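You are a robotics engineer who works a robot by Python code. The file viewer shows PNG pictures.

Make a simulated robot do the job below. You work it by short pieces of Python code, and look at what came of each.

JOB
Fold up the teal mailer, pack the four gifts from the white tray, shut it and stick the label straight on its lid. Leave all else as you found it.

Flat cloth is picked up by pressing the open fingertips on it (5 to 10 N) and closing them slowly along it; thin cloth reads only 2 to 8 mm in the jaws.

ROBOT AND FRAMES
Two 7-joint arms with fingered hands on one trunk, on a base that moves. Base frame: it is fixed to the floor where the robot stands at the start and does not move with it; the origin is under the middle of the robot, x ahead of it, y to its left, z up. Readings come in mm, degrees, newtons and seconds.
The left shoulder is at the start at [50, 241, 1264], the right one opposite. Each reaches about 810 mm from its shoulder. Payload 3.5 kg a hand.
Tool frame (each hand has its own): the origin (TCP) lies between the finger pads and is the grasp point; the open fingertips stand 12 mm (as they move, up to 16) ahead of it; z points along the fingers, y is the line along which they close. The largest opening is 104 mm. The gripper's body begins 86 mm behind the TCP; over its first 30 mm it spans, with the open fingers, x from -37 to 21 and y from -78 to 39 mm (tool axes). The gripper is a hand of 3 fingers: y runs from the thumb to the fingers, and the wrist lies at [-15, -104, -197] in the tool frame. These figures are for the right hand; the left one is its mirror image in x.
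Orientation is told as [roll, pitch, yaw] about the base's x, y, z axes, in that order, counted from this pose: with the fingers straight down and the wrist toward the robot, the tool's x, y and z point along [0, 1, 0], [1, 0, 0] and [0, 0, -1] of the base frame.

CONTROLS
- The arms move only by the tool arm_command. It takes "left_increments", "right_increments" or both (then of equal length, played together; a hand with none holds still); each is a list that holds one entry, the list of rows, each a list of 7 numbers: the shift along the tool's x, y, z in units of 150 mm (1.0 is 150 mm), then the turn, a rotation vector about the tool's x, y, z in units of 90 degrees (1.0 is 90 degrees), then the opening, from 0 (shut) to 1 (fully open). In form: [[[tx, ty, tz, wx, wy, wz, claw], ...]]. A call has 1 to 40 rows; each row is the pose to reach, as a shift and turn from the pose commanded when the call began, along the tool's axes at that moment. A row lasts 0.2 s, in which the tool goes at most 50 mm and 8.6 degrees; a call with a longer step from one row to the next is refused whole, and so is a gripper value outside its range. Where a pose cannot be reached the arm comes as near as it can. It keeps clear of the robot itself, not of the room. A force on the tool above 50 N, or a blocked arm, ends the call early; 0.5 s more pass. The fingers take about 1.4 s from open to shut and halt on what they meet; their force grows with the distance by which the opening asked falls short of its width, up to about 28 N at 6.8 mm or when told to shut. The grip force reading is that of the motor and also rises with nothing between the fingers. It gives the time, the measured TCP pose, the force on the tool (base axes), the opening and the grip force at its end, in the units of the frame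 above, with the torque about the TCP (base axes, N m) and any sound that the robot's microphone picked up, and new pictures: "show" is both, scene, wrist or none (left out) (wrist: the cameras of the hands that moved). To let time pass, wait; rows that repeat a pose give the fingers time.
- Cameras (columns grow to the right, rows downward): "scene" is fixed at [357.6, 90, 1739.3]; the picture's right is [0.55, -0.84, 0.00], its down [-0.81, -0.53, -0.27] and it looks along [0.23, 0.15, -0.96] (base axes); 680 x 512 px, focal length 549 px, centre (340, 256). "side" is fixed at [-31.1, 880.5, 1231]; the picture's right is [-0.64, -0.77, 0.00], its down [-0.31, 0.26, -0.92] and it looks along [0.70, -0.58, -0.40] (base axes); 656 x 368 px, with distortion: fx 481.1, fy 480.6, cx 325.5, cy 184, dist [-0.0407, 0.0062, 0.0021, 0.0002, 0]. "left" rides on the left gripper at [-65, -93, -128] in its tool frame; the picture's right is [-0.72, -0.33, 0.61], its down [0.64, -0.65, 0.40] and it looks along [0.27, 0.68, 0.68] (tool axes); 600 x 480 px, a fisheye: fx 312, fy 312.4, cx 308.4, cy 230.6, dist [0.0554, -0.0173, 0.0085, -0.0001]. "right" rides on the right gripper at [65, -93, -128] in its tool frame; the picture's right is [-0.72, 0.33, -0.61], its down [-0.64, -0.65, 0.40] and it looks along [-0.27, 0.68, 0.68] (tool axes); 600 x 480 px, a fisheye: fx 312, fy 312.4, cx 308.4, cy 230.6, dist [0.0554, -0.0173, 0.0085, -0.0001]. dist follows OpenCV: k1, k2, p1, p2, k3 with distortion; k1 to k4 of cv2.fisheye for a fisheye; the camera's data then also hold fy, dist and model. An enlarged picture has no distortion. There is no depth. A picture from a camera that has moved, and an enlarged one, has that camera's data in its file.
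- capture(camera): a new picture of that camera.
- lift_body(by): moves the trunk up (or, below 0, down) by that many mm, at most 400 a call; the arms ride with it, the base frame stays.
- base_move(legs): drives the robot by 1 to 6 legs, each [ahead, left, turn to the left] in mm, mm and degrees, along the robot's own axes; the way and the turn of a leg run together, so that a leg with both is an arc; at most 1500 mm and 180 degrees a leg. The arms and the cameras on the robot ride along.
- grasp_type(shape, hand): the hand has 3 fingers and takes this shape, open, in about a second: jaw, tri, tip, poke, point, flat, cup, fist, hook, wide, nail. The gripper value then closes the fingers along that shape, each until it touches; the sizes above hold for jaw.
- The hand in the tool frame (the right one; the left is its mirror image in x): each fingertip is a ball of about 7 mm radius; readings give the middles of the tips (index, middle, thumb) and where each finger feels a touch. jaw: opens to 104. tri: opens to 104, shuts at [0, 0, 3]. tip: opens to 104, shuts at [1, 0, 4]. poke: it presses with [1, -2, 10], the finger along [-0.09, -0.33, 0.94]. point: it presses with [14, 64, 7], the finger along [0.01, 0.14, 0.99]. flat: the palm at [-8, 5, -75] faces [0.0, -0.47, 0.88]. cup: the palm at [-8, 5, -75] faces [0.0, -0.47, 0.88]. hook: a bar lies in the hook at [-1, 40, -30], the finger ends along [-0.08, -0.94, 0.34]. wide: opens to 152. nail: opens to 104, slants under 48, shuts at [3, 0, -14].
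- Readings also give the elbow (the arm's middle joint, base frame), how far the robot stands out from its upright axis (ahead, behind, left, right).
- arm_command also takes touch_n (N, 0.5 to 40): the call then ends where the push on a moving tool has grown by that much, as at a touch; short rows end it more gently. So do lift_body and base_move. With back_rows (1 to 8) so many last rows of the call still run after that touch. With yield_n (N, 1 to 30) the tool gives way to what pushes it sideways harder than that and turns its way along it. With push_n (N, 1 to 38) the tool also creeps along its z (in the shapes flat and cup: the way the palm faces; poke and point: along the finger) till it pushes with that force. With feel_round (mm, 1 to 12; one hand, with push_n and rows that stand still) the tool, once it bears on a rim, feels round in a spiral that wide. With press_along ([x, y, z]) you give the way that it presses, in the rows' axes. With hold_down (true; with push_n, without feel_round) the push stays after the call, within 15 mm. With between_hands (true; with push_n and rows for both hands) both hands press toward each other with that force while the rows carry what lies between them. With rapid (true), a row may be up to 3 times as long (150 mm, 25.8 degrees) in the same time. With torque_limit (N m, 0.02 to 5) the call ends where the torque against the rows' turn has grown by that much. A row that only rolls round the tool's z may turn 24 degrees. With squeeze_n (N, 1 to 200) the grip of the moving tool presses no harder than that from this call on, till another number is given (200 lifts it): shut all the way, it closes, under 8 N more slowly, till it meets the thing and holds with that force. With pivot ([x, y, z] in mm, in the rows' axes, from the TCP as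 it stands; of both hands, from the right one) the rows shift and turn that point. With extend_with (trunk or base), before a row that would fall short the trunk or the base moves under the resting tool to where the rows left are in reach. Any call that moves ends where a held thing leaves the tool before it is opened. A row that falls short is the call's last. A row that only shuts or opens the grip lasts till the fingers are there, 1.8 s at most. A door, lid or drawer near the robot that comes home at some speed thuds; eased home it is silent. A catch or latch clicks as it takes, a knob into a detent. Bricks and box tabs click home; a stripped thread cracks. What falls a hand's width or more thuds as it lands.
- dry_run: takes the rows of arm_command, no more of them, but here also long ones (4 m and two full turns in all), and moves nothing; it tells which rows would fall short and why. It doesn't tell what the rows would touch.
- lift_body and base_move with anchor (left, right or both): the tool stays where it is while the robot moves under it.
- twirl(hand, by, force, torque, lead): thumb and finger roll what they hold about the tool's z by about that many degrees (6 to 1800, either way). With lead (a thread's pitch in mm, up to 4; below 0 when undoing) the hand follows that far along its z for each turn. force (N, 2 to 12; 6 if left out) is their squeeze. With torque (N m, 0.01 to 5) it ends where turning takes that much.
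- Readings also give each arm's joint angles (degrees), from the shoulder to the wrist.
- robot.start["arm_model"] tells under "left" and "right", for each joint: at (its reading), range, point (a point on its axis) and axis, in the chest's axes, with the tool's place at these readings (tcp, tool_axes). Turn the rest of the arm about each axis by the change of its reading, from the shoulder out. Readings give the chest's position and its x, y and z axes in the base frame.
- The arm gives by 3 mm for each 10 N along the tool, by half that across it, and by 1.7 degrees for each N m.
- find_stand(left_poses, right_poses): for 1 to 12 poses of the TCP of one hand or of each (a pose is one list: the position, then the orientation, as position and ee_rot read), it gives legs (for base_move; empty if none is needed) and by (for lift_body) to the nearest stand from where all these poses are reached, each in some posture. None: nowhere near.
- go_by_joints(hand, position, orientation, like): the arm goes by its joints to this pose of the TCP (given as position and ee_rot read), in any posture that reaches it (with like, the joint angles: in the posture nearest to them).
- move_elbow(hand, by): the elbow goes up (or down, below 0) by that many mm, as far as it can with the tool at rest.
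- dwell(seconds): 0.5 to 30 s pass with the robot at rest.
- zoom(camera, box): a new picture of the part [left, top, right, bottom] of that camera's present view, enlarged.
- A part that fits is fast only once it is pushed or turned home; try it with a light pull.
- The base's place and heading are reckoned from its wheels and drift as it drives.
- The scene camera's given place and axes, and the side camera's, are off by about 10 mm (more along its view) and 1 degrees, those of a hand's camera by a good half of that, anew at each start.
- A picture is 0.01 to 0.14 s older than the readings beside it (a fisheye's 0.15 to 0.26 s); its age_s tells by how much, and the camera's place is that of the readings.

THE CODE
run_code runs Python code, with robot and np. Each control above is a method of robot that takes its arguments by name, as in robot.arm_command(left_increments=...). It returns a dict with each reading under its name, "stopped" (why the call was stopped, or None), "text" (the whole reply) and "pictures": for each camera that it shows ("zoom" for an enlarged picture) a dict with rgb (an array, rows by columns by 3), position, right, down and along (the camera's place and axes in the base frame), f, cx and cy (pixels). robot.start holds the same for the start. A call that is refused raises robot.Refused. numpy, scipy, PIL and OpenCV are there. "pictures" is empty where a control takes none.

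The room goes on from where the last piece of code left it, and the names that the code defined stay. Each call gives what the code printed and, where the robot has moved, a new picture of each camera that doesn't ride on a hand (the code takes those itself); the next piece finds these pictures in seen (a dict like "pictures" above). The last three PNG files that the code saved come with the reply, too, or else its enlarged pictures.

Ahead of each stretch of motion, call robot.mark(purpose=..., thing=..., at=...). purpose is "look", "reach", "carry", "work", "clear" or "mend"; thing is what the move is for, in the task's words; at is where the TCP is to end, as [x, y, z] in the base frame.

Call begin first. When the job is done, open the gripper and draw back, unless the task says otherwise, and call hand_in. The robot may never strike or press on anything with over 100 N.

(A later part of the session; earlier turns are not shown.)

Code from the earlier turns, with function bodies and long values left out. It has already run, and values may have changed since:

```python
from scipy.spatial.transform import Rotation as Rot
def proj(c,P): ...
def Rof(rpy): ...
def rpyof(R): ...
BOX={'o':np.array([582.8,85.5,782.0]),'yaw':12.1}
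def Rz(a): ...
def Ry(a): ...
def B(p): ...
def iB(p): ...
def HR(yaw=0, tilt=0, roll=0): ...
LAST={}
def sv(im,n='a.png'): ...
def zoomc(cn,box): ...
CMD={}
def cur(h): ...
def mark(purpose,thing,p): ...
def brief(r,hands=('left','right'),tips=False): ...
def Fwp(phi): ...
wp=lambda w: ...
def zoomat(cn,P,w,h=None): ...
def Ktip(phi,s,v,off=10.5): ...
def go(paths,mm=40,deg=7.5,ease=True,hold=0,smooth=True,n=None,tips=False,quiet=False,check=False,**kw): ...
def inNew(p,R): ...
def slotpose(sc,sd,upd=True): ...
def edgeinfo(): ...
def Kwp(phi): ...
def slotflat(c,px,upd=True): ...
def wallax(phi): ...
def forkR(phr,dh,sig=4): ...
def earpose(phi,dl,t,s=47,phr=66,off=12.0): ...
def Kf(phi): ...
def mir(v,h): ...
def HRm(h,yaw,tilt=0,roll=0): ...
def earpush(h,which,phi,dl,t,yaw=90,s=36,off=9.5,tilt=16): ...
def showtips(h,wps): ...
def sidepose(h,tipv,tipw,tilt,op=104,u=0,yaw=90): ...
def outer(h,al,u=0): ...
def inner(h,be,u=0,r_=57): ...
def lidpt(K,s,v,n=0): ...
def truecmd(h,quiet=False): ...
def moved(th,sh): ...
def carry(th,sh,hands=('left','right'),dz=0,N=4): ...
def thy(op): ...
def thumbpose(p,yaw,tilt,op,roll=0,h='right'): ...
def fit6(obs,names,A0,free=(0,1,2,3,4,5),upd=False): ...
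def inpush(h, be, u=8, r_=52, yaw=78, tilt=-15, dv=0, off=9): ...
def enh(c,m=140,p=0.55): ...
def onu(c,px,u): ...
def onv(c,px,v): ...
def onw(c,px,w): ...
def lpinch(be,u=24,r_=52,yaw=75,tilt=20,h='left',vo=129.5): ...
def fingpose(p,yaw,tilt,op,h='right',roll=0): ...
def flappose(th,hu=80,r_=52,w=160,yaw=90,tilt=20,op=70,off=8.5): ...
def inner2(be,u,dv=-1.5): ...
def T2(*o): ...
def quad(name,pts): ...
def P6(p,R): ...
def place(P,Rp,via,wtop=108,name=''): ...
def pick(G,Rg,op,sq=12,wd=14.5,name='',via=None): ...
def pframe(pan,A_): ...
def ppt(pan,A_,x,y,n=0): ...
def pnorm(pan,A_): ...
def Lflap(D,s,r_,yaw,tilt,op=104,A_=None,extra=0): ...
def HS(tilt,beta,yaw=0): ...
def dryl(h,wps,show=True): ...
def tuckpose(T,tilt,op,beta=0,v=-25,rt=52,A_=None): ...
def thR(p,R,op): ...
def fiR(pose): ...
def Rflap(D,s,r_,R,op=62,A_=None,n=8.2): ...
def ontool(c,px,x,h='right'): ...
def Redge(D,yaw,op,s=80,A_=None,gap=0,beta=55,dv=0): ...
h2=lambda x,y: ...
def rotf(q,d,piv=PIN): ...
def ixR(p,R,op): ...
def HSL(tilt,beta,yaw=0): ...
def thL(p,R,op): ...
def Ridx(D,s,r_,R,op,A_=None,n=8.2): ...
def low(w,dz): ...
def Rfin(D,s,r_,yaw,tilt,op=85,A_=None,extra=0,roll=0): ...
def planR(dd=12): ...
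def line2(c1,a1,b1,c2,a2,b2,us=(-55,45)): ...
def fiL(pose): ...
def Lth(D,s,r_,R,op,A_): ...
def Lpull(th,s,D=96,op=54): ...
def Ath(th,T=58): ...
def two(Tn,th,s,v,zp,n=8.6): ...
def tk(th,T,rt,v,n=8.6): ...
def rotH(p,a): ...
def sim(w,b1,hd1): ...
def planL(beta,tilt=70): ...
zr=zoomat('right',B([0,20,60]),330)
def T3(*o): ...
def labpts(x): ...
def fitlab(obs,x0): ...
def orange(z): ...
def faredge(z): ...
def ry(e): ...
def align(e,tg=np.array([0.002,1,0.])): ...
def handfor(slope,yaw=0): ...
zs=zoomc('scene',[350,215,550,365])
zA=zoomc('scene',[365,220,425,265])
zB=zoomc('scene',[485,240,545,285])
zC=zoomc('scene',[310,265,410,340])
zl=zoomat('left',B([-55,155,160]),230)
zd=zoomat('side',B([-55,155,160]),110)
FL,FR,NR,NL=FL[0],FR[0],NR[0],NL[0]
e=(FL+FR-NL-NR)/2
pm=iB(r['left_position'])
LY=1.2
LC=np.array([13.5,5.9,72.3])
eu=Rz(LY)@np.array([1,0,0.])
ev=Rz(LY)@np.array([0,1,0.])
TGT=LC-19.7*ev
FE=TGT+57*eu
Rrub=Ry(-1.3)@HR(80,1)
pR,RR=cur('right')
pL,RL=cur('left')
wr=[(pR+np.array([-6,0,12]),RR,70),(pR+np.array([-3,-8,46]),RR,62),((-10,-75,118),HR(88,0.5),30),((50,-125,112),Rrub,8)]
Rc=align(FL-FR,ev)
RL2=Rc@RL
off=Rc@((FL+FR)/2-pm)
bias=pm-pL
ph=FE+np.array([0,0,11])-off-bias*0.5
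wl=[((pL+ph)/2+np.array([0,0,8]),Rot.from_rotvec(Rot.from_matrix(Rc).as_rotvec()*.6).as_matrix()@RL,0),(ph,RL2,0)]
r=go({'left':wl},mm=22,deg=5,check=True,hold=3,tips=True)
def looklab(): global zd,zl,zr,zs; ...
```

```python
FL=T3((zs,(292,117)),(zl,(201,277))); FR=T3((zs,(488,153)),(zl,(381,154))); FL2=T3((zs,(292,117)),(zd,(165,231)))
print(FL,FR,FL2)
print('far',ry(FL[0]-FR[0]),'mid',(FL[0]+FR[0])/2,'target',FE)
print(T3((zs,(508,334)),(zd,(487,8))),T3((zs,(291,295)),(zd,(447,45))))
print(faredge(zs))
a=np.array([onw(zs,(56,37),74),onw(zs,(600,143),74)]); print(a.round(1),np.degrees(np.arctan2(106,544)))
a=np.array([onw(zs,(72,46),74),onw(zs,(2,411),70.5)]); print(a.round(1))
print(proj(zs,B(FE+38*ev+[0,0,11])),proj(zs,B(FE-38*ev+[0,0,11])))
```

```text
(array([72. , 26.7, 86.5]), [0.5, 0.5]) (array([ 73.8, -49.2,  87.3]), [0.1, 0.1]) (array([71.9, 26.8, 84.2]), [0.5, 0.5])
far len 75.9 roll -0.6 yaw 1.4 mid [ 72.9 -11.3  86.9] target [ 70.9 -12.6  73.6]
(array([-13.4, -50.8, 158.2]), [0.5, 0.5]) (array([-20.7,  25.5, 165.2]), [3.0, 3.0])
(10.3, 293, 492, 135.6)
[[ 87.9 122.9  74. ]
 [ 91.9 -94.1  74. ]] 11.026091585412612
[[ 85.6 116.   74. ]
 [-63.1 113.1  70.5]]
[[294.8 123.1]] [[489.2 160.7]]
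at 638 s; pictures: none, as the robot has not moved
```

```python
r=LAST['r']; pm=iB(r['left_position']); Rm=Rz(-BOX['yaw'])@Rof(r['left_ee_rot'])
zd2=zoomat('side',B([-50,-13,150]),100); sv(zd2['rgb'],'a.png')
pts={'ipc':(493,80),'ipbot':(490,105),'mcpbot':(598,133),'tipbot':(440,87),'link':(545,112),'nail':(412,80)}
TP={}
for k,px in pts.items():
    q=onv(zd,px,-15+(9 if k=='ipc' else 4)); TP[k]=(q-pm)@Rm; print(k,q.round(1),TP[k].round(1))
for dp in (0,10,20,30,40):
    R=Ry(dp)@Rm; p=FE+np.array([-96.5,-1,27]); print(dp,{k:(p+R@t)[[0,2]].round().tolist() for k,t in TP.items()})
print((T3((zd,(493,80)),(zr,(271,188)))))
```

```text
ipc [-31.3  -6.  145.7] [  9.7 -12.4 -19.5]
ipbot [-29.7 -11.  135.4] [  4.2 -21.7 -15.2]
mcpbot [-67.3 -11.  131.1] [  8.2 -38.1 -49.2]
tipbot [-11.7 -11.  139.2] [  2.4 -12.2   0.4]
link [-48.7 -11.  135.7] [  6.3 -27.7 -33.2]
nail [ -1.6 -11.  140.2] [ 1.3 -7.9  9.6]
0 {'ipc': [-49.0, 96.0], 'ipbot': [-47.0, 85.0], 'mcpbot': [-85.0, 81.0], 'tipbot': [-29.0, 89.0], 'link': [-67.0, 85.0], 'nail': [-19.0, 90.0]}
10 {'ipc': [-50.0, 100.0], 'ipbot': [-50.0, 89.0], 'mcpbot': [-88.0, 92.0], 'tipbot': [-31.0, 90.0], 'link': [-69.0, 93.0], 'nail': [-21.0, 89.0]}
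20 {'ipc': [-49.0, 104.0], 'ipbot': [-51.0, 94.0], 'mcpbot': [-88.0, 102.0], 'tipbot': [-33.0, 91.0], 'link': [-69.0, 100.0], 'nail': [-23.0, 89.0]}
30 {'ipc': [-48.0, 108.0], 'ipbot': [-52.0, 98.0], 'mcpbot': [-87.0, 113.0], 'tipbot': [-35.0, 92.0], 'link': [-69.0, 108.0], 'nail': [-25.0, 88.0]}
40 {'ipc': [-47.0, 112.0], 'ipbot': [-52.0, 103.0], 'mcpbot': [-84.0, 124.0], 'tipbot': [-36.0, 94.0], 'link': [-67.0, 115.0], 'nail': [-28.0, 89.0]}
(array([-26.2, -22.7, 140.8]), [0.3, 0.3])
at 638 s; pictures: a.png
```

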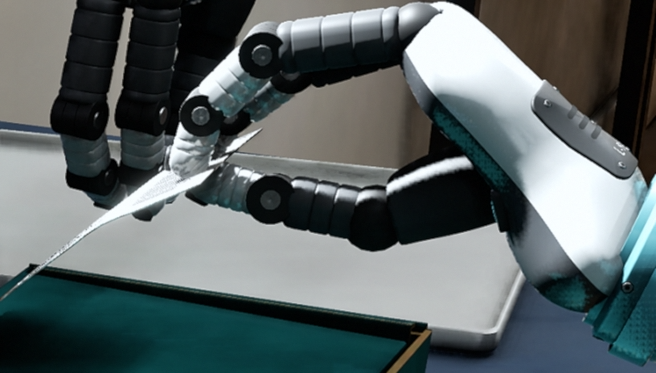

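```python
pL,RL=cur('left')
p0=pL+np.array([-2,-1.3,-12.7]); o=np.array([FE[0],p0[1],FE[2]])
def P_(du,dw): return o+np.array([du,(du+79.9)*0.021,dw])
wl=[(pL+np.array([-2,-1.3,-5]),RL,0),(p0,RL,0),(P_(-88,49.5),RL,0),(P_(-93.5,36.5),Ry(3)@RL,0),(P_(-96.5,22),Ry(10)@RL,0)]
print([np.round(w[0],1).tolist() for w in wl])
mark('carry','label',wl[-1][0])
r=go({'left':wl},mm=7,deg=3,check=True,hold=2,tips=True)
looklab(); print(faredge(zs))
```

```text
[[-9.0, -14.7, 143.7], [-9.0, -14.7, 136.0], [-17.1, -14.9, 123.1], [-22.6, -15.0, 110.1], [-25.6, -15.1, 95.6]]
t 640.8 stopped: None
  left box [-24.  -16.8  94.2] rpy [  6.5 -60.9   0.2] F [-0.3  0.9  0.4] M [ -4. -41.  20.] w 5.4 g 10.4 q [ 36.  -6. -85.  71. 110.  87. -84.] elb [-314.  240.  170.]
    tips [-17.5 -21.2  98.7] [-19.3  -5.5  99.6] [-25.  -16.9  90.8]
  extra {'left_mean force': [-0.52, 1.18, 0.25], 'left_touch': [[-6.3, 1.8, 1.4], [10.2, 1.5, 2.3], [-0.1, 1.4, 2.2]], 'right_mean force': [-0.1, -0.21, -0.27], 'stops so far': '1, the hardest at 50 N'}
(8.3, 275, 474, 139.0)
at 641 s; pictures: scene, side, a.png, b.png, c.png
```

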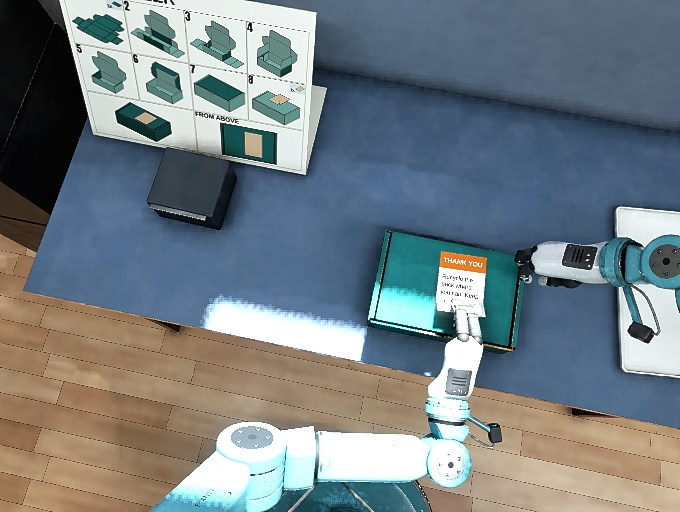

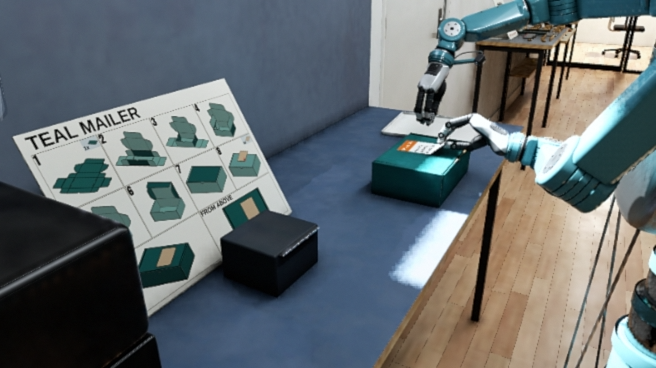

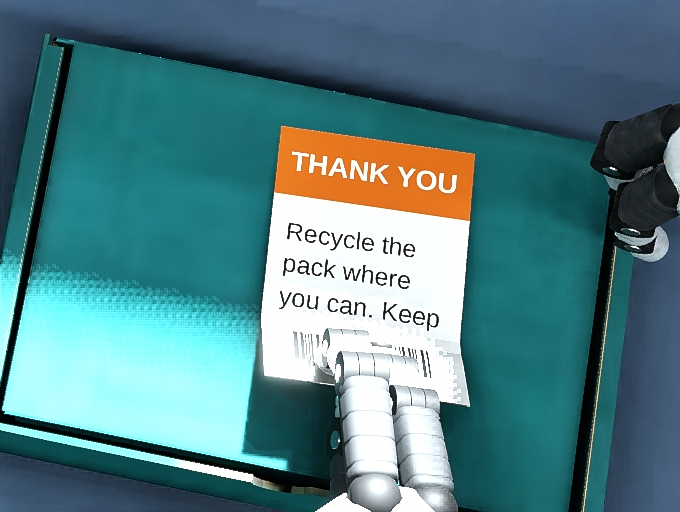

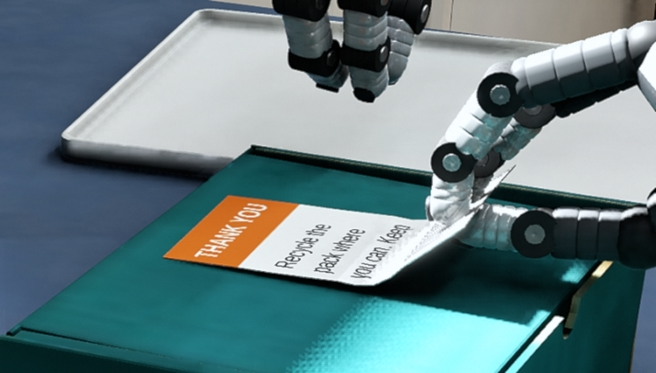

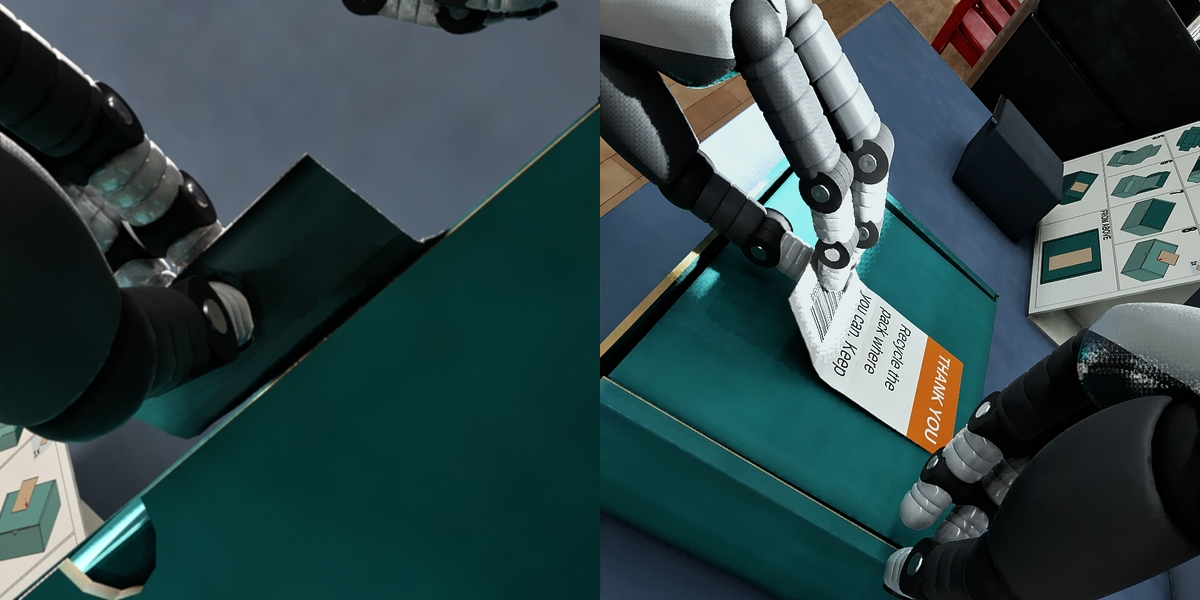

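```python
def labm(z,pts):
    Q=np.array([onw(z,p,w) for p,w in pts]); return Q
Q=labm(zs,[((281,126),74),((475,152),74),((273,192),73.5),((471,220),73.5),((263,310),72.5),((462,335),72.5)])
print(Q.round(1)); print('far',ry(Q[0]-Q[1]),'band',ry(Q[2]-Q[3]),'mid',(Q[0]+Q[1])/2,'left edge',np.degrees(np.arctan2(*(Q[0]-Q[4])[[1,0]])),'right',np.degrees(np.arctan2(*(Q[1]-Q[5])[[1,0]])))
print('FL',T3((zs,(281,126)),(zd,(164,257))),'FR',T3((zs,(475,152)),(zd,(227,195))))
print('NR',T3((zs,(469,406)),(zd,(514,165))),T3((zs,(469,406)),(zl,(307,153))),T3((zs,(469,406)),(zr,(189,300))))
z5=zoomc('scene',[425,240,505,325]); sv(z5['rgb'],'a.png'); z6=zoomat('side',B([10,-13,80]),62); sv(z6['rgb'],'b.png')
z7=zoomat('right',B([15,-13,78]),130); sv(z7['rgb'],'c.png')
```

```text
[[ 71.2  29.2  74. ]
 [ 77.5 -46.9  74. ]
 [ 44.2  27.5  73.5]
 [ 50.1 -49.6  73.5]
 [ -2.8  23.   72.5]
 [  4.5 -53.4  72.5]]
far len 76.3 roll -0.0 yaw 4.7 band len 77.4 roll 0.0 yaw 4.4 mid [74.4 -8.8 74. ] left edge 4.796978263939813 right 5.074430615623474
FL (array([70.4, 29.4, 75.4]), [0.3, 0.3]) FR (array([ 76.7, -46.5,  75.5]), [0.2, 0.2])
NR (array([-28.5, -53.6, 101.7]), [0.2, 0.2]) (array([-29.1, -53.8, 104.9]), [0.7, 0.7]) (array([-27.5, -53.8, 101. ]), [0.9, 0.9])
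at 641 s; pictures: a.png, b.png, c.png
```

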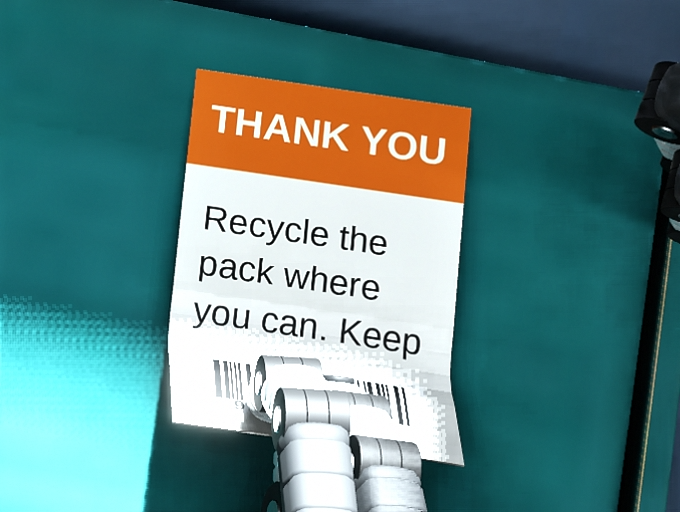

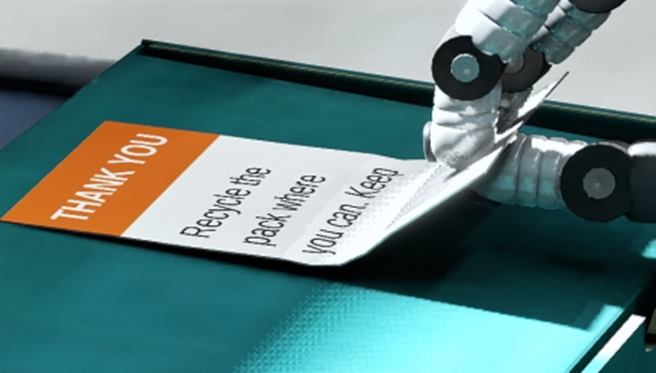

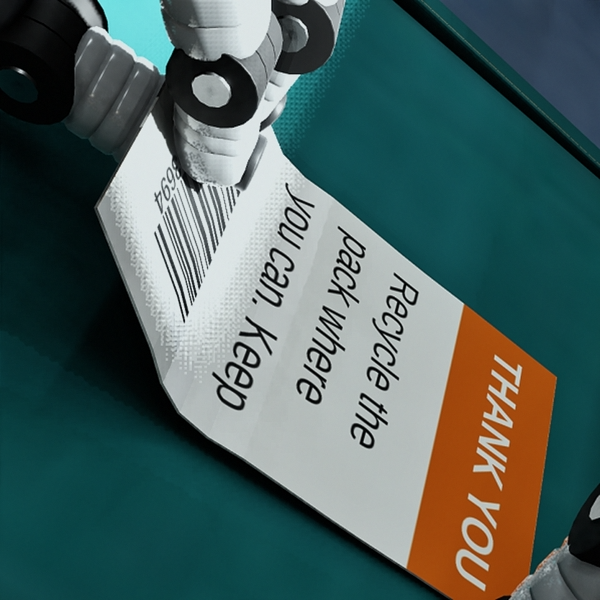

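```python
r=robot.dwell(seconds=1.0); brief(r,['left'],True)
z5=zoomc('scene',[425,240,505,325]); print(faredge(z5)); sv(z5['rgb'],'a.png')
zs=zoomc('scene',[375,222,535,342]); print(faredge(zs))
```

```text
t 641.8 stopped: None
  left box [-24.1 -17.   94.5] rpy [  6.5 -60.9   0.2] F [ 0.3  1.4 -0.5] M [ -1. -32. -10.] w 5.4 g 10.0 q [ 36.  -6. -85.  71. 110.  87. -84.] elb [-314.  240.  170.]
    tips [-17.6 -21.5  99. ] [-19.4  -5.8  99.9] [-25.1 -17.2  91.1]
  extra {'left_mean force': [-0.55, 1.02, -0.15], 'left_touch': [[-6.2, 2.7, 1.8], [10.2, 1.7, 1.6], [0.4, 1.1, 1.6]], 'right_mean force': [-0.2, -0.03, 0.25], 'stops so far': '1, the hardest at 50 N'}
(8.2, 188, 471, 87.5)
(8.2, 275, 474, 139.0)
at 642 s; pictures: scene, side, a.png
```

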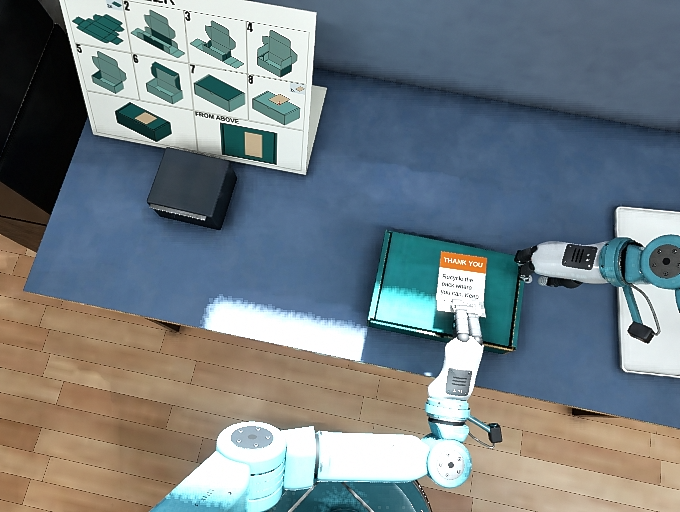

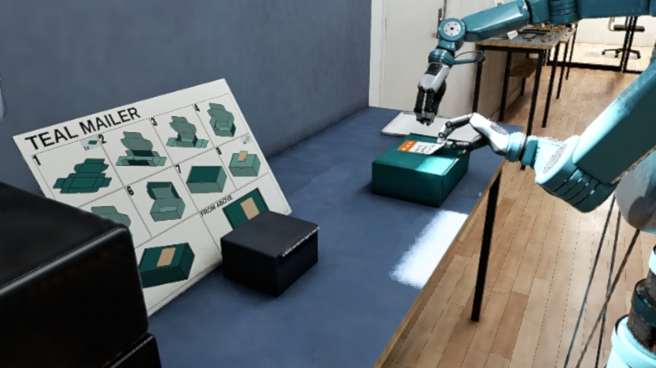

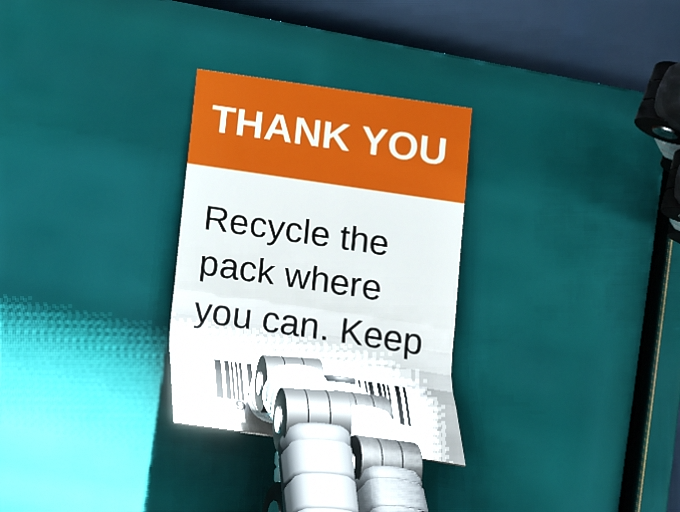

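```python
pL,RL=cur('left')
p1=pL+np.array([-0.7,2.7,0]); mark('work','label (square it to the lid)',p1)
r=go({'left':[(p1,Rz(-3)@RL,0)]},n=3,ease=False,hold=3,tips=True)
def labang(save=True):
    global z5,z6
    z5=zoomc('scene',[425,232,505,317]); a=z5['rgb'].astype(float)
    m=((a[...,0]>100)&(a[...,0]-a[...,2]>70)&(a[...,0]-a[...,1]>40)); m[260:]=False
    cols=np.nonzero(m.sum(0)>8)[0]; c=cols[22:-22]; ys=np.array([np.argmax(m[:,i]) for i in c]); k=np.polyfit(c,ys,1)
    A=onw(z5,(c[0],np.polyval(k,c[0])),74); Bq=onw(z5,(c[-1],np.polyval(k,c[-1])),74)
    rows=np.nonzero(m.sum(1)>200)[0]; y=int(rows.mean()); xs=np.nonzero(m[y])[0]; mid=onw(z5,((xs[0]+xs[-1])/2,y),74)
    print('far edge',ry(A-Bq),'u',((A+Bq)/2).round(1)[0],'band mid',mid.round(1),'img',np.degrees(np.arctan(k[0])).round(2))
    if save: sv(z5['rgb'],'a.png'); z6=zoomat('side',B([10,-13,80]),70); sv(z6['rgb'],'b.png')
labang(); zs=zoomc('scene',[375,222,535,342]); sv(zs['rgb'],'c.png')
```

```text
t 643.1 stopped: None
  left box [-25.5 -11.9  95.4] rpy [  6.5 -60.8  -2.8] F [ 0.   0.1 -0.2] M [-26. -12.  10.] w 4.8 g 10.4 q [ 37.  -3. -86.  75. 111.  85. -84.] elb [-307.  254.  166.]
    tips [-19.3 -16.7  99.9] [-20.2  -0.9 100.8] [-26.1 -12.3  91.7]
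  extra {'left_mean force': [0.46, -0.68, 0.06], 'left_touch': [[-6.0, 2.1, 2.0], [10.9, 0.5, 1.9], [-0.3, 2.5, 2.1]], 'right_mean force': [0.04, -0.05, -0.04], 'stops so far': '1, the hardest at 50 N'}
far edge len 66.5 roll 0.0 yaw 3.3 u 73.8 band mid [60.3 -7.5 74. ] img 8.95
at 643 s; pictures: scene, side, a.png, b.png, c.png
```

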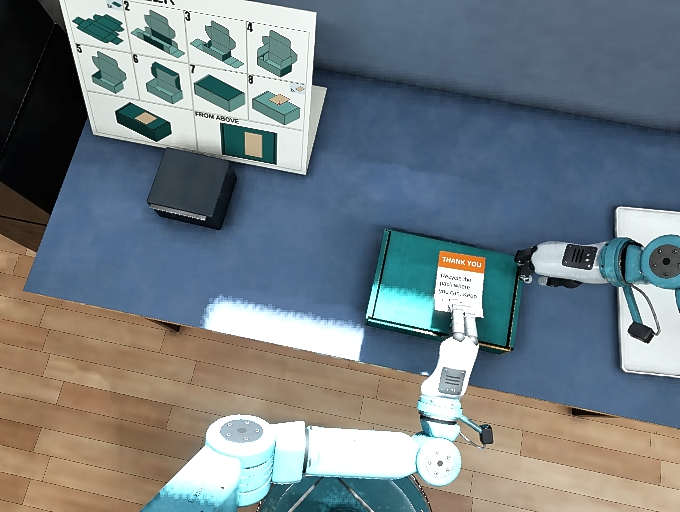

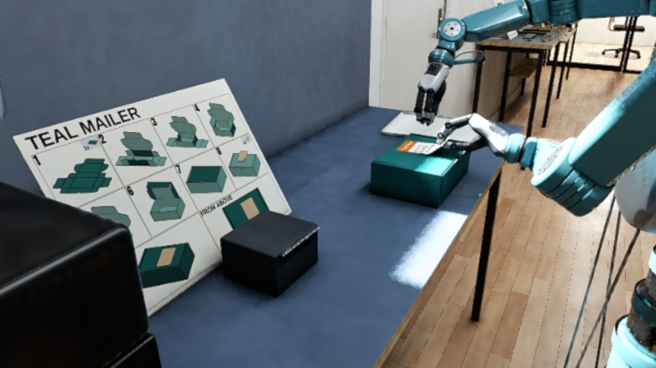

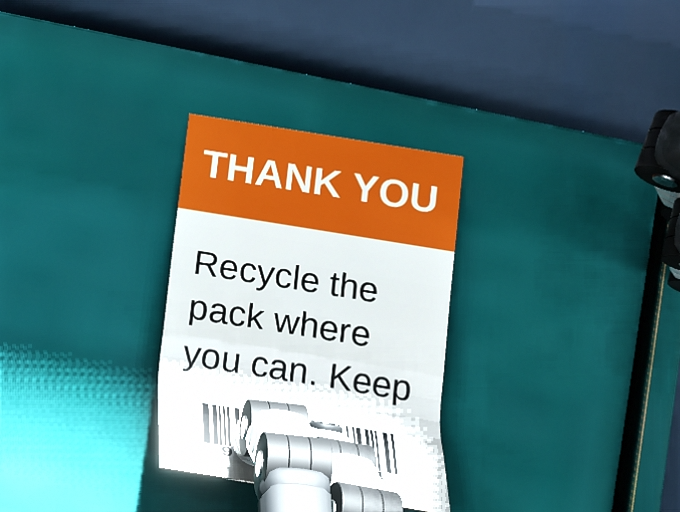

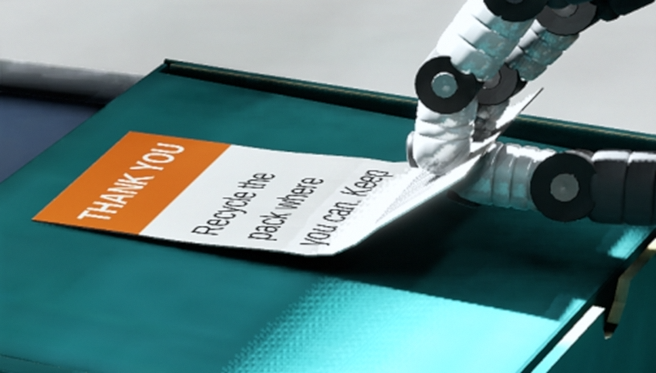

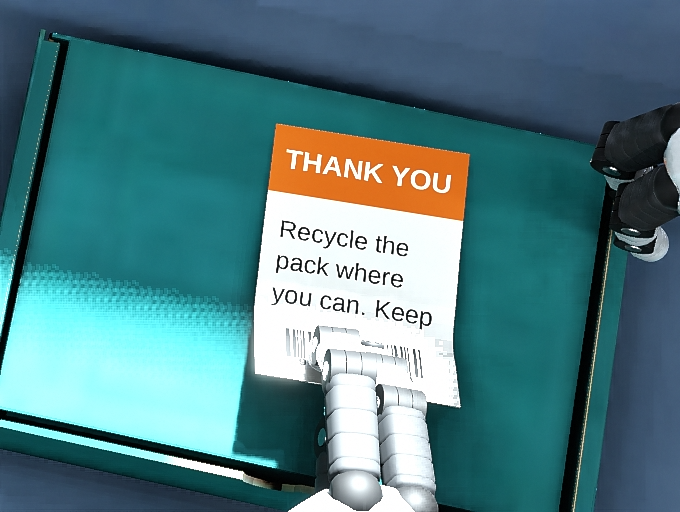

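```python
W=74; quad('back',[(zs,(50,33)),(zs,(596,144))])
Rh=HR(80,35)
wr=[((46,-104,106),HR(80,18),8),((40,-83,97),Rh,8)]
dryl('right',wr+[((40,-83,86),Rh,8)])
mark('mend','teal mailer (hold the lid while the label is laid again)',(40,-83,89))
r=go({'right':wr},mm=14,deg=7,check=True,tips=True)
r=go({'right':[((40,-83,84),Rh,8)]},mm=2,ease=False,touch_n=4,tips=True)
zs=zoomc('scene',[375,222,535,342]); sv(zs['rgb'],'a.png'); zd=zoomat('side',B([25,-40,95]),100); sv(zd['rgb'],'b.png'); zl=zoomat('left',B([25,-50,95]),260); sv(zl['rgb'],'c.png')
```

```text
back [[89.0, 125.6], [91.2, -92.7]] sides [218.3] dirs [-89.4]
3 every row is in reach
t 645.0 stopped: None
  right box [ 38.8 -83.4  96.1] rpy [  0.  -35.2  79.9] F [-0.7  0.1  1. ] M [26. 12. 30.] w 7.3 g 0.1 q [ 62.  35. -67.  55. 143. -60. -98.] elb [-241. -334.  282.]
    tips [ 34.9 -71.6  99.6] [ 51.7 -74.4  98.9] [ 37.7 -91.6  87.3]
  extra {'left_touch': [[-6.0, 1.7, 1.5], [10.9, 0.8, 1.8], [0.1, 2.2, 2.3]], 'stops so far': '1, the hardest at 50 N'}
t 646.7 stopped: stopped in row 6 (right hand): the force on the tool changed by as much as was asked; the commanded pose now lies on the row's line, as far along as the tool got
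  right box [ 40.  -81.5  90.9] rpy [ -0. -35.  80.] F [0.9 1.5 1.3] M [  3. -22.  40.] w 9.6 g 0.0 q [ 60.  34. -63.  54. 140. -62. -97.] elb [-243. -325.  277.]
    tips [ 36.1 -69.7  94.4] [ 52.9 -72.5  93.7] [ 38.6 -89.   83.1]
  extra {'left_touch': [[-5.3, 2.0, 2.3], [11.0, 1.6, 2.6], [0.2, 1.9, 2.0]], 'right_touch': [None, None, [4.3, -14.3, 11.9]], 'stops so far': '1, the hardest at 50 N', 'stopped in row 6 (right hand)': "the force on the tool changed by as much as was asked; the commanded pose now lies on the row's line, as far along as the tool got"}
at 647 s; pictures: scene, side, a.png, b.png, c.png
```

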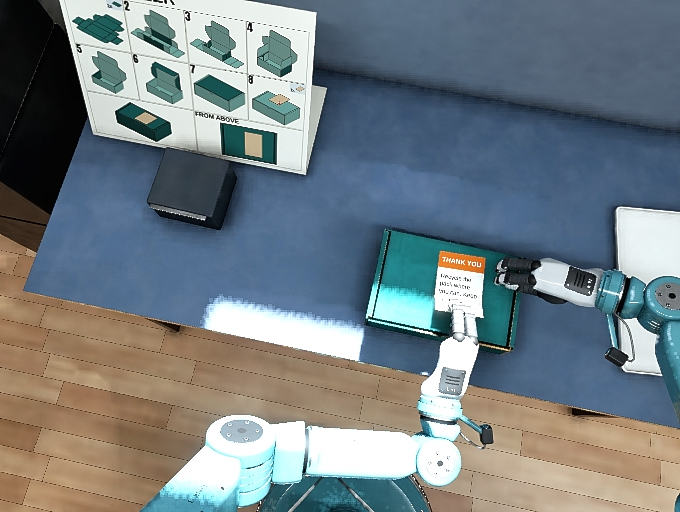

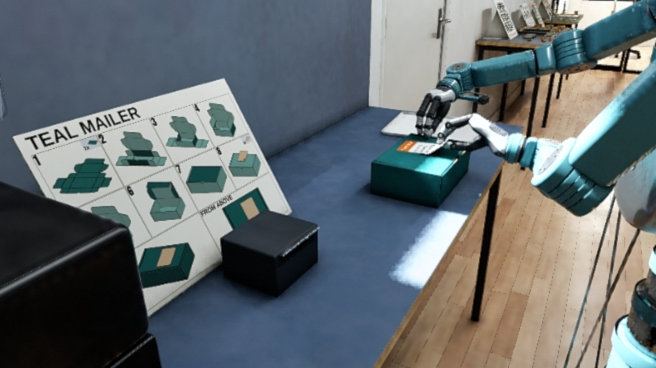

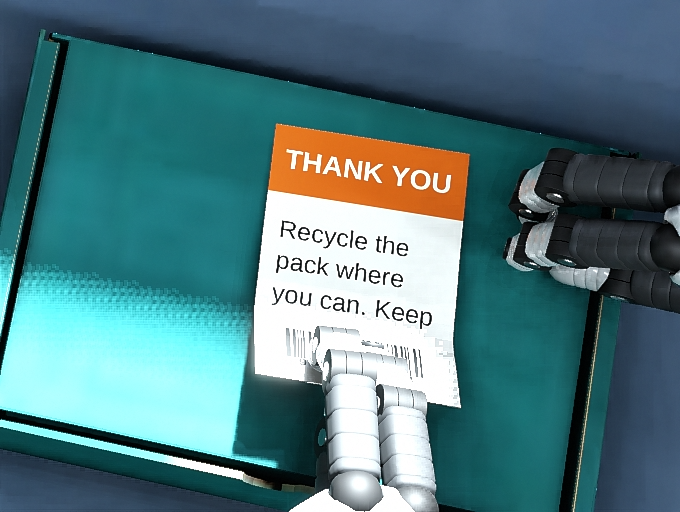

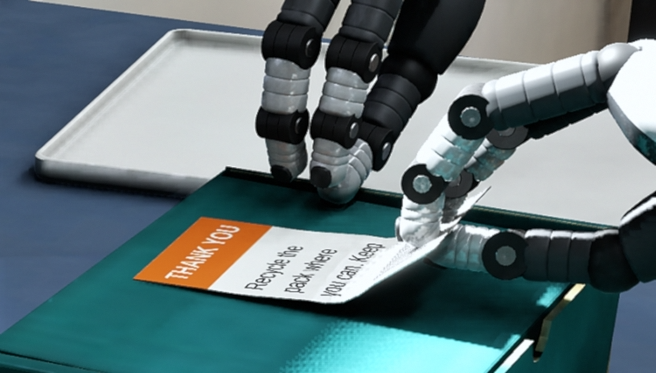

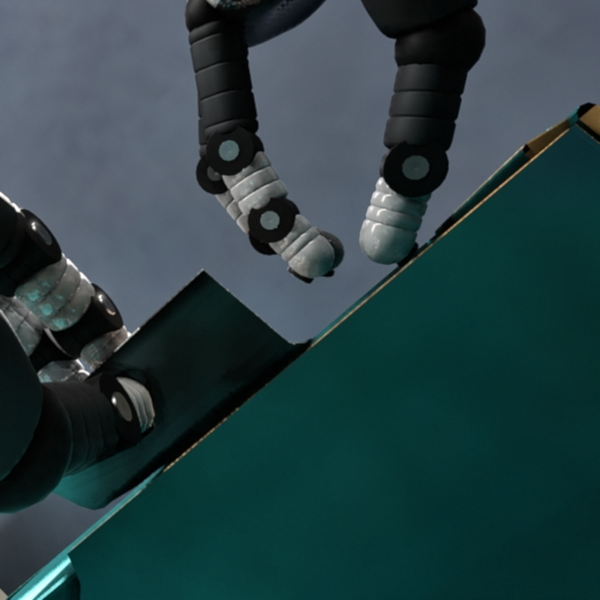

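```python
CMD['right']=truecmd('right'); pR,RR=cur('right')
mark('mend','teal mailer (hold the lid)',pR)
r=go({'right':[(pR,RR,8)]},n=4,ease=False,push_n=6,hold_down=True,press_along=[float(x) for x in RR.T@np.array([0,0,-1.])],tips=True)
pL,RL=cur('left'); R0=Ry(-10)@Rz(3)@RL
wl=[((-22.7,-12.2,110.1),Rz(-3)@Ry(3)@R0,0),((-17.2,-12,123.1),Rz(-2.7)@R0,0),((-9.2,-11.8,136),Rz(-2.3)@R0,0),((-8.5,-11.6,145),Rz(-2)@R0,0)]
mark('mend','label (peel it up, it lies 3 degrees askew)',wl[-1][0])
r=go({'left':wl},mm=6,deg=3,check=True,hold=2,tips=True,touch_n=7)
looklab(); print(faredge(zs))
```

```text
right 8 res 0.4 true cmd [ 40.1 -83.   90. ] [  0.1 -35.   80. ]
t 648.0 stopped: None
  right box [ 39.  -83.6  90.1] rpy [  0.1 -35.1  80. ] F [-1.4  0.1  5.8] M [-11.  57.   0.] w 8.9 g 0.1 q [ 60.  34. -63.  53. 140. -62. -97.] elb [-243. -325.  276.]
    tips [ 35.1 -71.8  93.6] [ 52.  -74.6  92.9] [ 38.3 -90.5  81.5]
  extra {'left_mean force': [0.61, 0.28, 0.14], 'left_touch': [[-5.4, 2.2, 1.8], [11.4, 1.7, 2.2], [0.1, 2.0, 2.3]], 'right_mean force': [-0.54, -0.42, 5.14], 'right_still pressing with': 6, 'right_touch': [None, None, [4.0, -12.6, 12.0]], 'stops so far': '1, the hardest at 50 N'}
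t 650.9 stopped: None
  left box [ -8.3 -11.7 147.1] rpy [  6.9 -70.7  -2. ] F [ 0.2 -0.5 -0.3] M [  3. -22.   0.] w 3.3 g 10.0 q [ 40.  -4. -86.  74. 105.  87. -83.] elb [-291.  253.  177.]
    tips [ -2.7 -18.1 152.7] [ -4.9  -1.7 153.2] [ -8.2 -12.1 143.4]
  extra {'left_mean force': [0.26, 0.17, 0.34], 'left_touch': [[-6.0, 1.9, 2.8], [9.6, 2.1, 2.2], [-1.0, 1.2, 2.0]], 'right_mean force': [-1.9, 1.6, 6.36], 'right_still pressing with': 6, 'right_touch': [None, None, [4.5, -15.2, 12.2]], 'stops so far': '1, the hardest at 50 N'}
(9.0, 273, 473, 135.8)
at 651 s; pictures: scene, side, a.png, b.png, c.png
```

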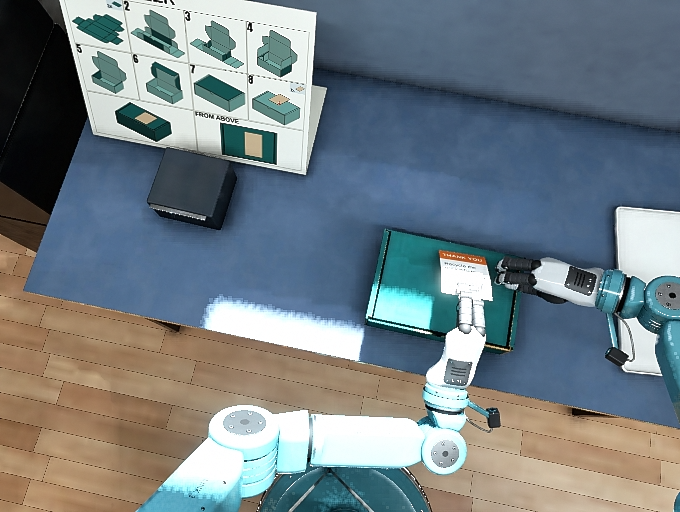

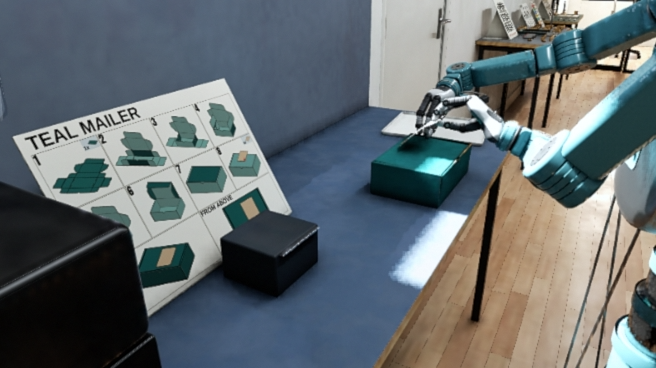

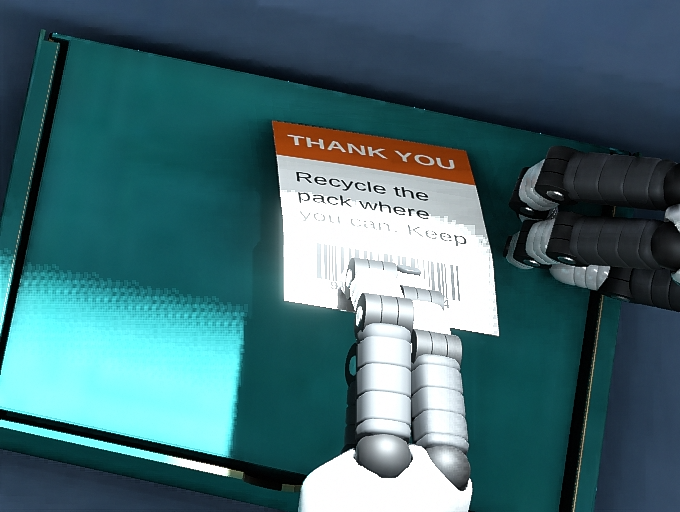

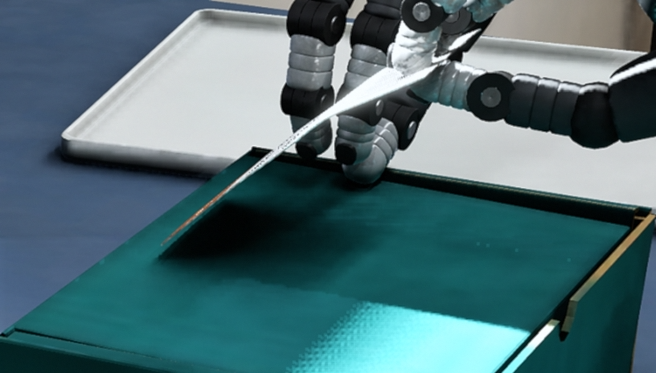

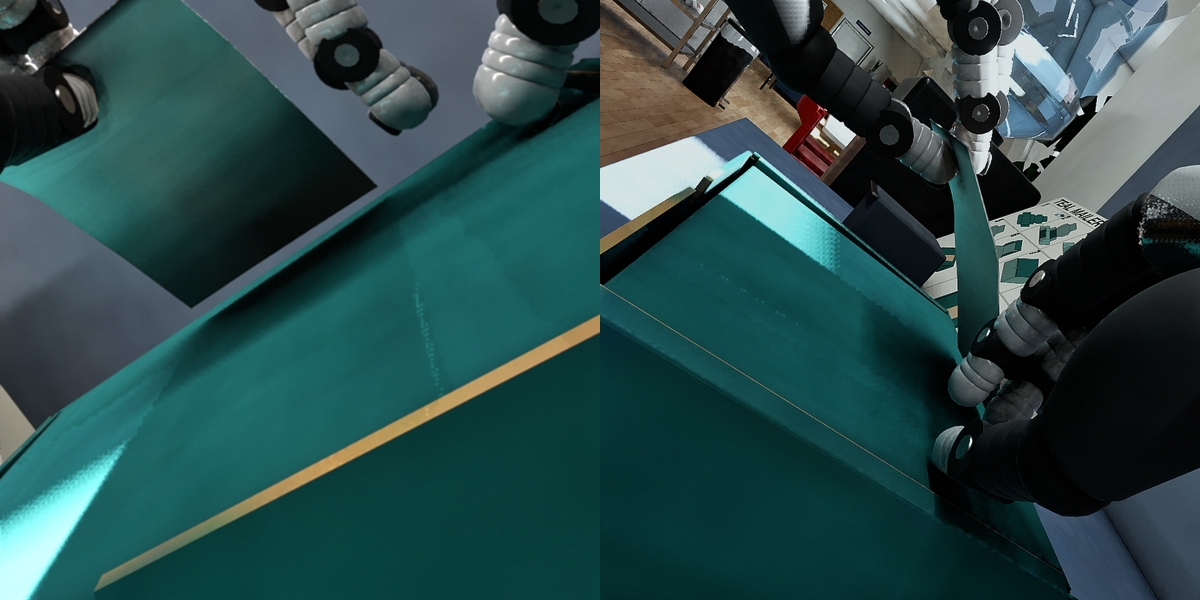

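```python
FL=T3((zs,(272,120)),(zl,(192,308))); FR=T3((zs,(467,150)),(zl,(378,187))); FL2=T3((zs,(272,120)),(zd,(160,246)))
print(FL,FR,FL2)
print('far',ry(FL[0]-FR[0]),'mid',(FL[0]+FR[0])/2)
NRp=T3((zs,(499,336)),(zd,(481,29))); NLp=T3((zs,(285,300)),(zd,(447,57))); print(NRp,NLp,ry(NLp[0]-NRp[0]))
def farcorners():
    global zs,zl
    zs=zoomc('scene',[415,235,515,310]); zl=zoomat('left',B([50,-8,85]),150)
    sv(zs['rgb'],'a.png'); sv(zl['rgb'],'b.png')
farcorners(); z6=zoomat('side',B([30,-8,110]),75); sv(z6['rgb'],'c.png'); print(faredge(zs))
```

```text
(array([70.3, 33.4, 83.1]), [0.8, 0.8]) (array([ 75.2, -42.4,  81.5]), [0.2, 0.2]) (array([70.3, 33.9, 80.9]), [0.3, 0.2])
far len 76.0 roll 1.2 yaw 3.7 mid [72.8 -4.5 82.3]
(array([-12.7, -49.5, 150.7]), [0.2, 0.2]) (array([-21.7,  26.7, 161.5]), [2.8, 2.8]) len 77.5 roll 8.0 yaw 6.7
(9.0, 165, 486, 128.7)
at 651 s; pictures: a.png, b.png, c.png
```

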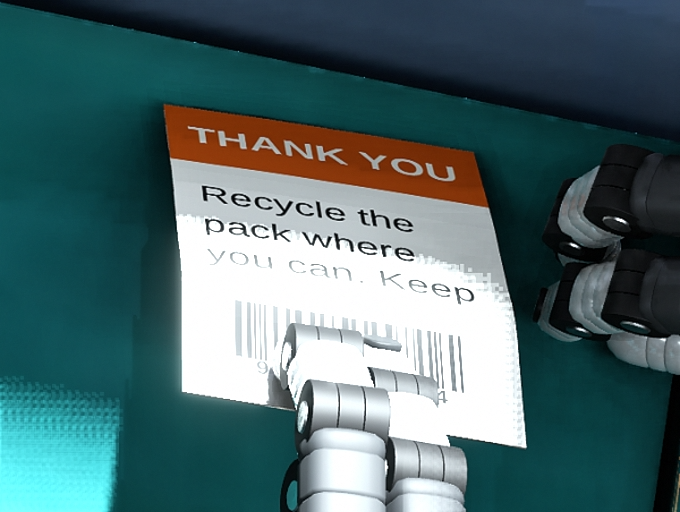

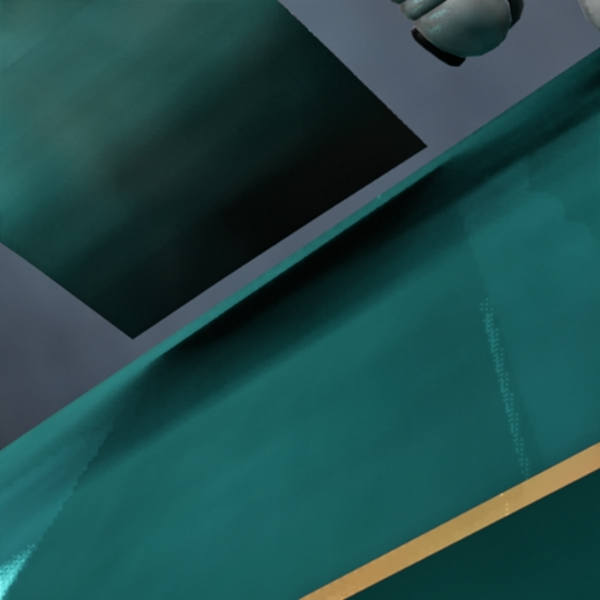

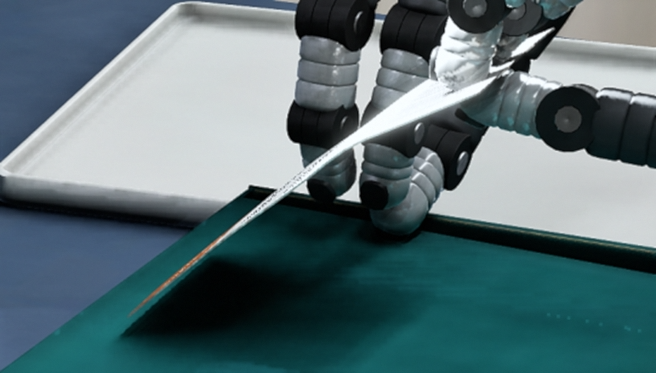

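```python
def labang(w=74,save=True):
    global z5,z6
    z5=zoomc('scene',[420,228,510,296]); a=z5['rgb'].astype(float)
    m=((a[...,0]>90)&(a[...,0]-a[...,2]>60)&(a[...,0]-a[...,1]>35)); m[330:]=False
    cols=np.nonzero(m.sum(0)>8)[0]; c=cols[22:-26]; ys=np.array([np.argmax(m[:,i]) for i in c]); k=np.polyfit(c,ys,1)
    A=onw(z5,(c[0],np.polyval(k,c[0])),w); Bq=onw(z5,(c[-1],np.polyval(k,c[-1])),w)
    yy,xx=np.nonzero(m); d=yy-np.polyval(k,xx); s=(d>2)&(d<7); mid=onw(z5,((xx[s].min()+xx[s].max())/2,np.polyval(k,(xx[s].min()+xx[s].max())/2)),w)
    # back edge of the box in the same picture
    g_=(a[...,1]-a[...,2]>-8)&(a[...,1]-a[...,0]>30); cb=np.arange(10,560,5); yb=np.array([np.argmax(g_[:,i]) for i in cb]); kb=np.polyfit(cb,yb,1)
    for _ in range(3):
        ok=np.abs(yb-np.polyval(kb,cb))<2; kb=np.polyfit(cb[ok],yb[ok],1)
    C=onw(z5,(10,np.polyval(kb,10)),74); D=onw(z5,(560,np.polyval(kb,560)),74)
    ya=np.degrees(np.arctan2(-(A-Bq)[0],(A-Bq)[1])); yb_=np.degrees(np.arctan2(-(C-D)[0],(C-D)[1]))
    print('label yaw %.2f box yaw %.2f diff %.2f'%(ya,yb_,ya-yb_),'far mid',mid.round(1),'back u',((C+D)/2)[0].round(1),'n',ok.sum())
    if save: sv(z5['rgb'],'a.png'); z6=zoomat('side',B([25,-10,95]),75); sv(z6['rgb'],'b.png')
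    return ya-yb_,mid
labang(81.5,False)
pL,RL=cur('left'); p1=pL+np.array([-1.6,-1.0,-2.5]); mark('mend','label (square it over the lid)',p1)
r=go({'left':[(p1,Rz(-3.0)@RL,0)]},n=3,ease=False,hold=2,tips=True)
labang(78); zl=zoomat('left',B([50,-8,85]),150); sv(zl['rgb'],'c.png')
```

```text
label yaw 3.28 box yaw 0.33 diff 2.95 far mid [72.5 -4.1 81.5] back u 90.1 n 110
t 652.0 stopped: None
  left box [ -9.  -11.9 142.2] rpy [  6.8 -70.7  -4.8] F [-0.  -0.6  0.4] M [-44.  -5. -10.] w 3.3 g 9.9 q [ 41.  -2. -88.  75. 106.  86. -81.] elb [-287.  262.  178.]
    tips [ -3.7 -18.6 147.8] [ -5.1  -2.  148.3] [ -8.9 -12.3 138.5]
  extra {'left_mean force': [0.16, -0.14, 0.46], 'left_touch': [[-6.0, 2.1, 2.3], [10.3, 1.6, 2.5], [-0.8, 0.4, 1.8]], 'right_mean force': [-1.93, 0.81, 6.62], 'right_still pressing with': 6, 'right_touch': [None, None, [2.6, -14.6, 12.6]], 'stops so far': '1, the hardest at 50 N'}
label yaw 0.26 box yaw 0.34 diff -0.08 far mid [70.1 -9.5 78. ] back u 90.1 n 110
at 652 s; pictures: scene, side, a.png, b.png, c.png
```

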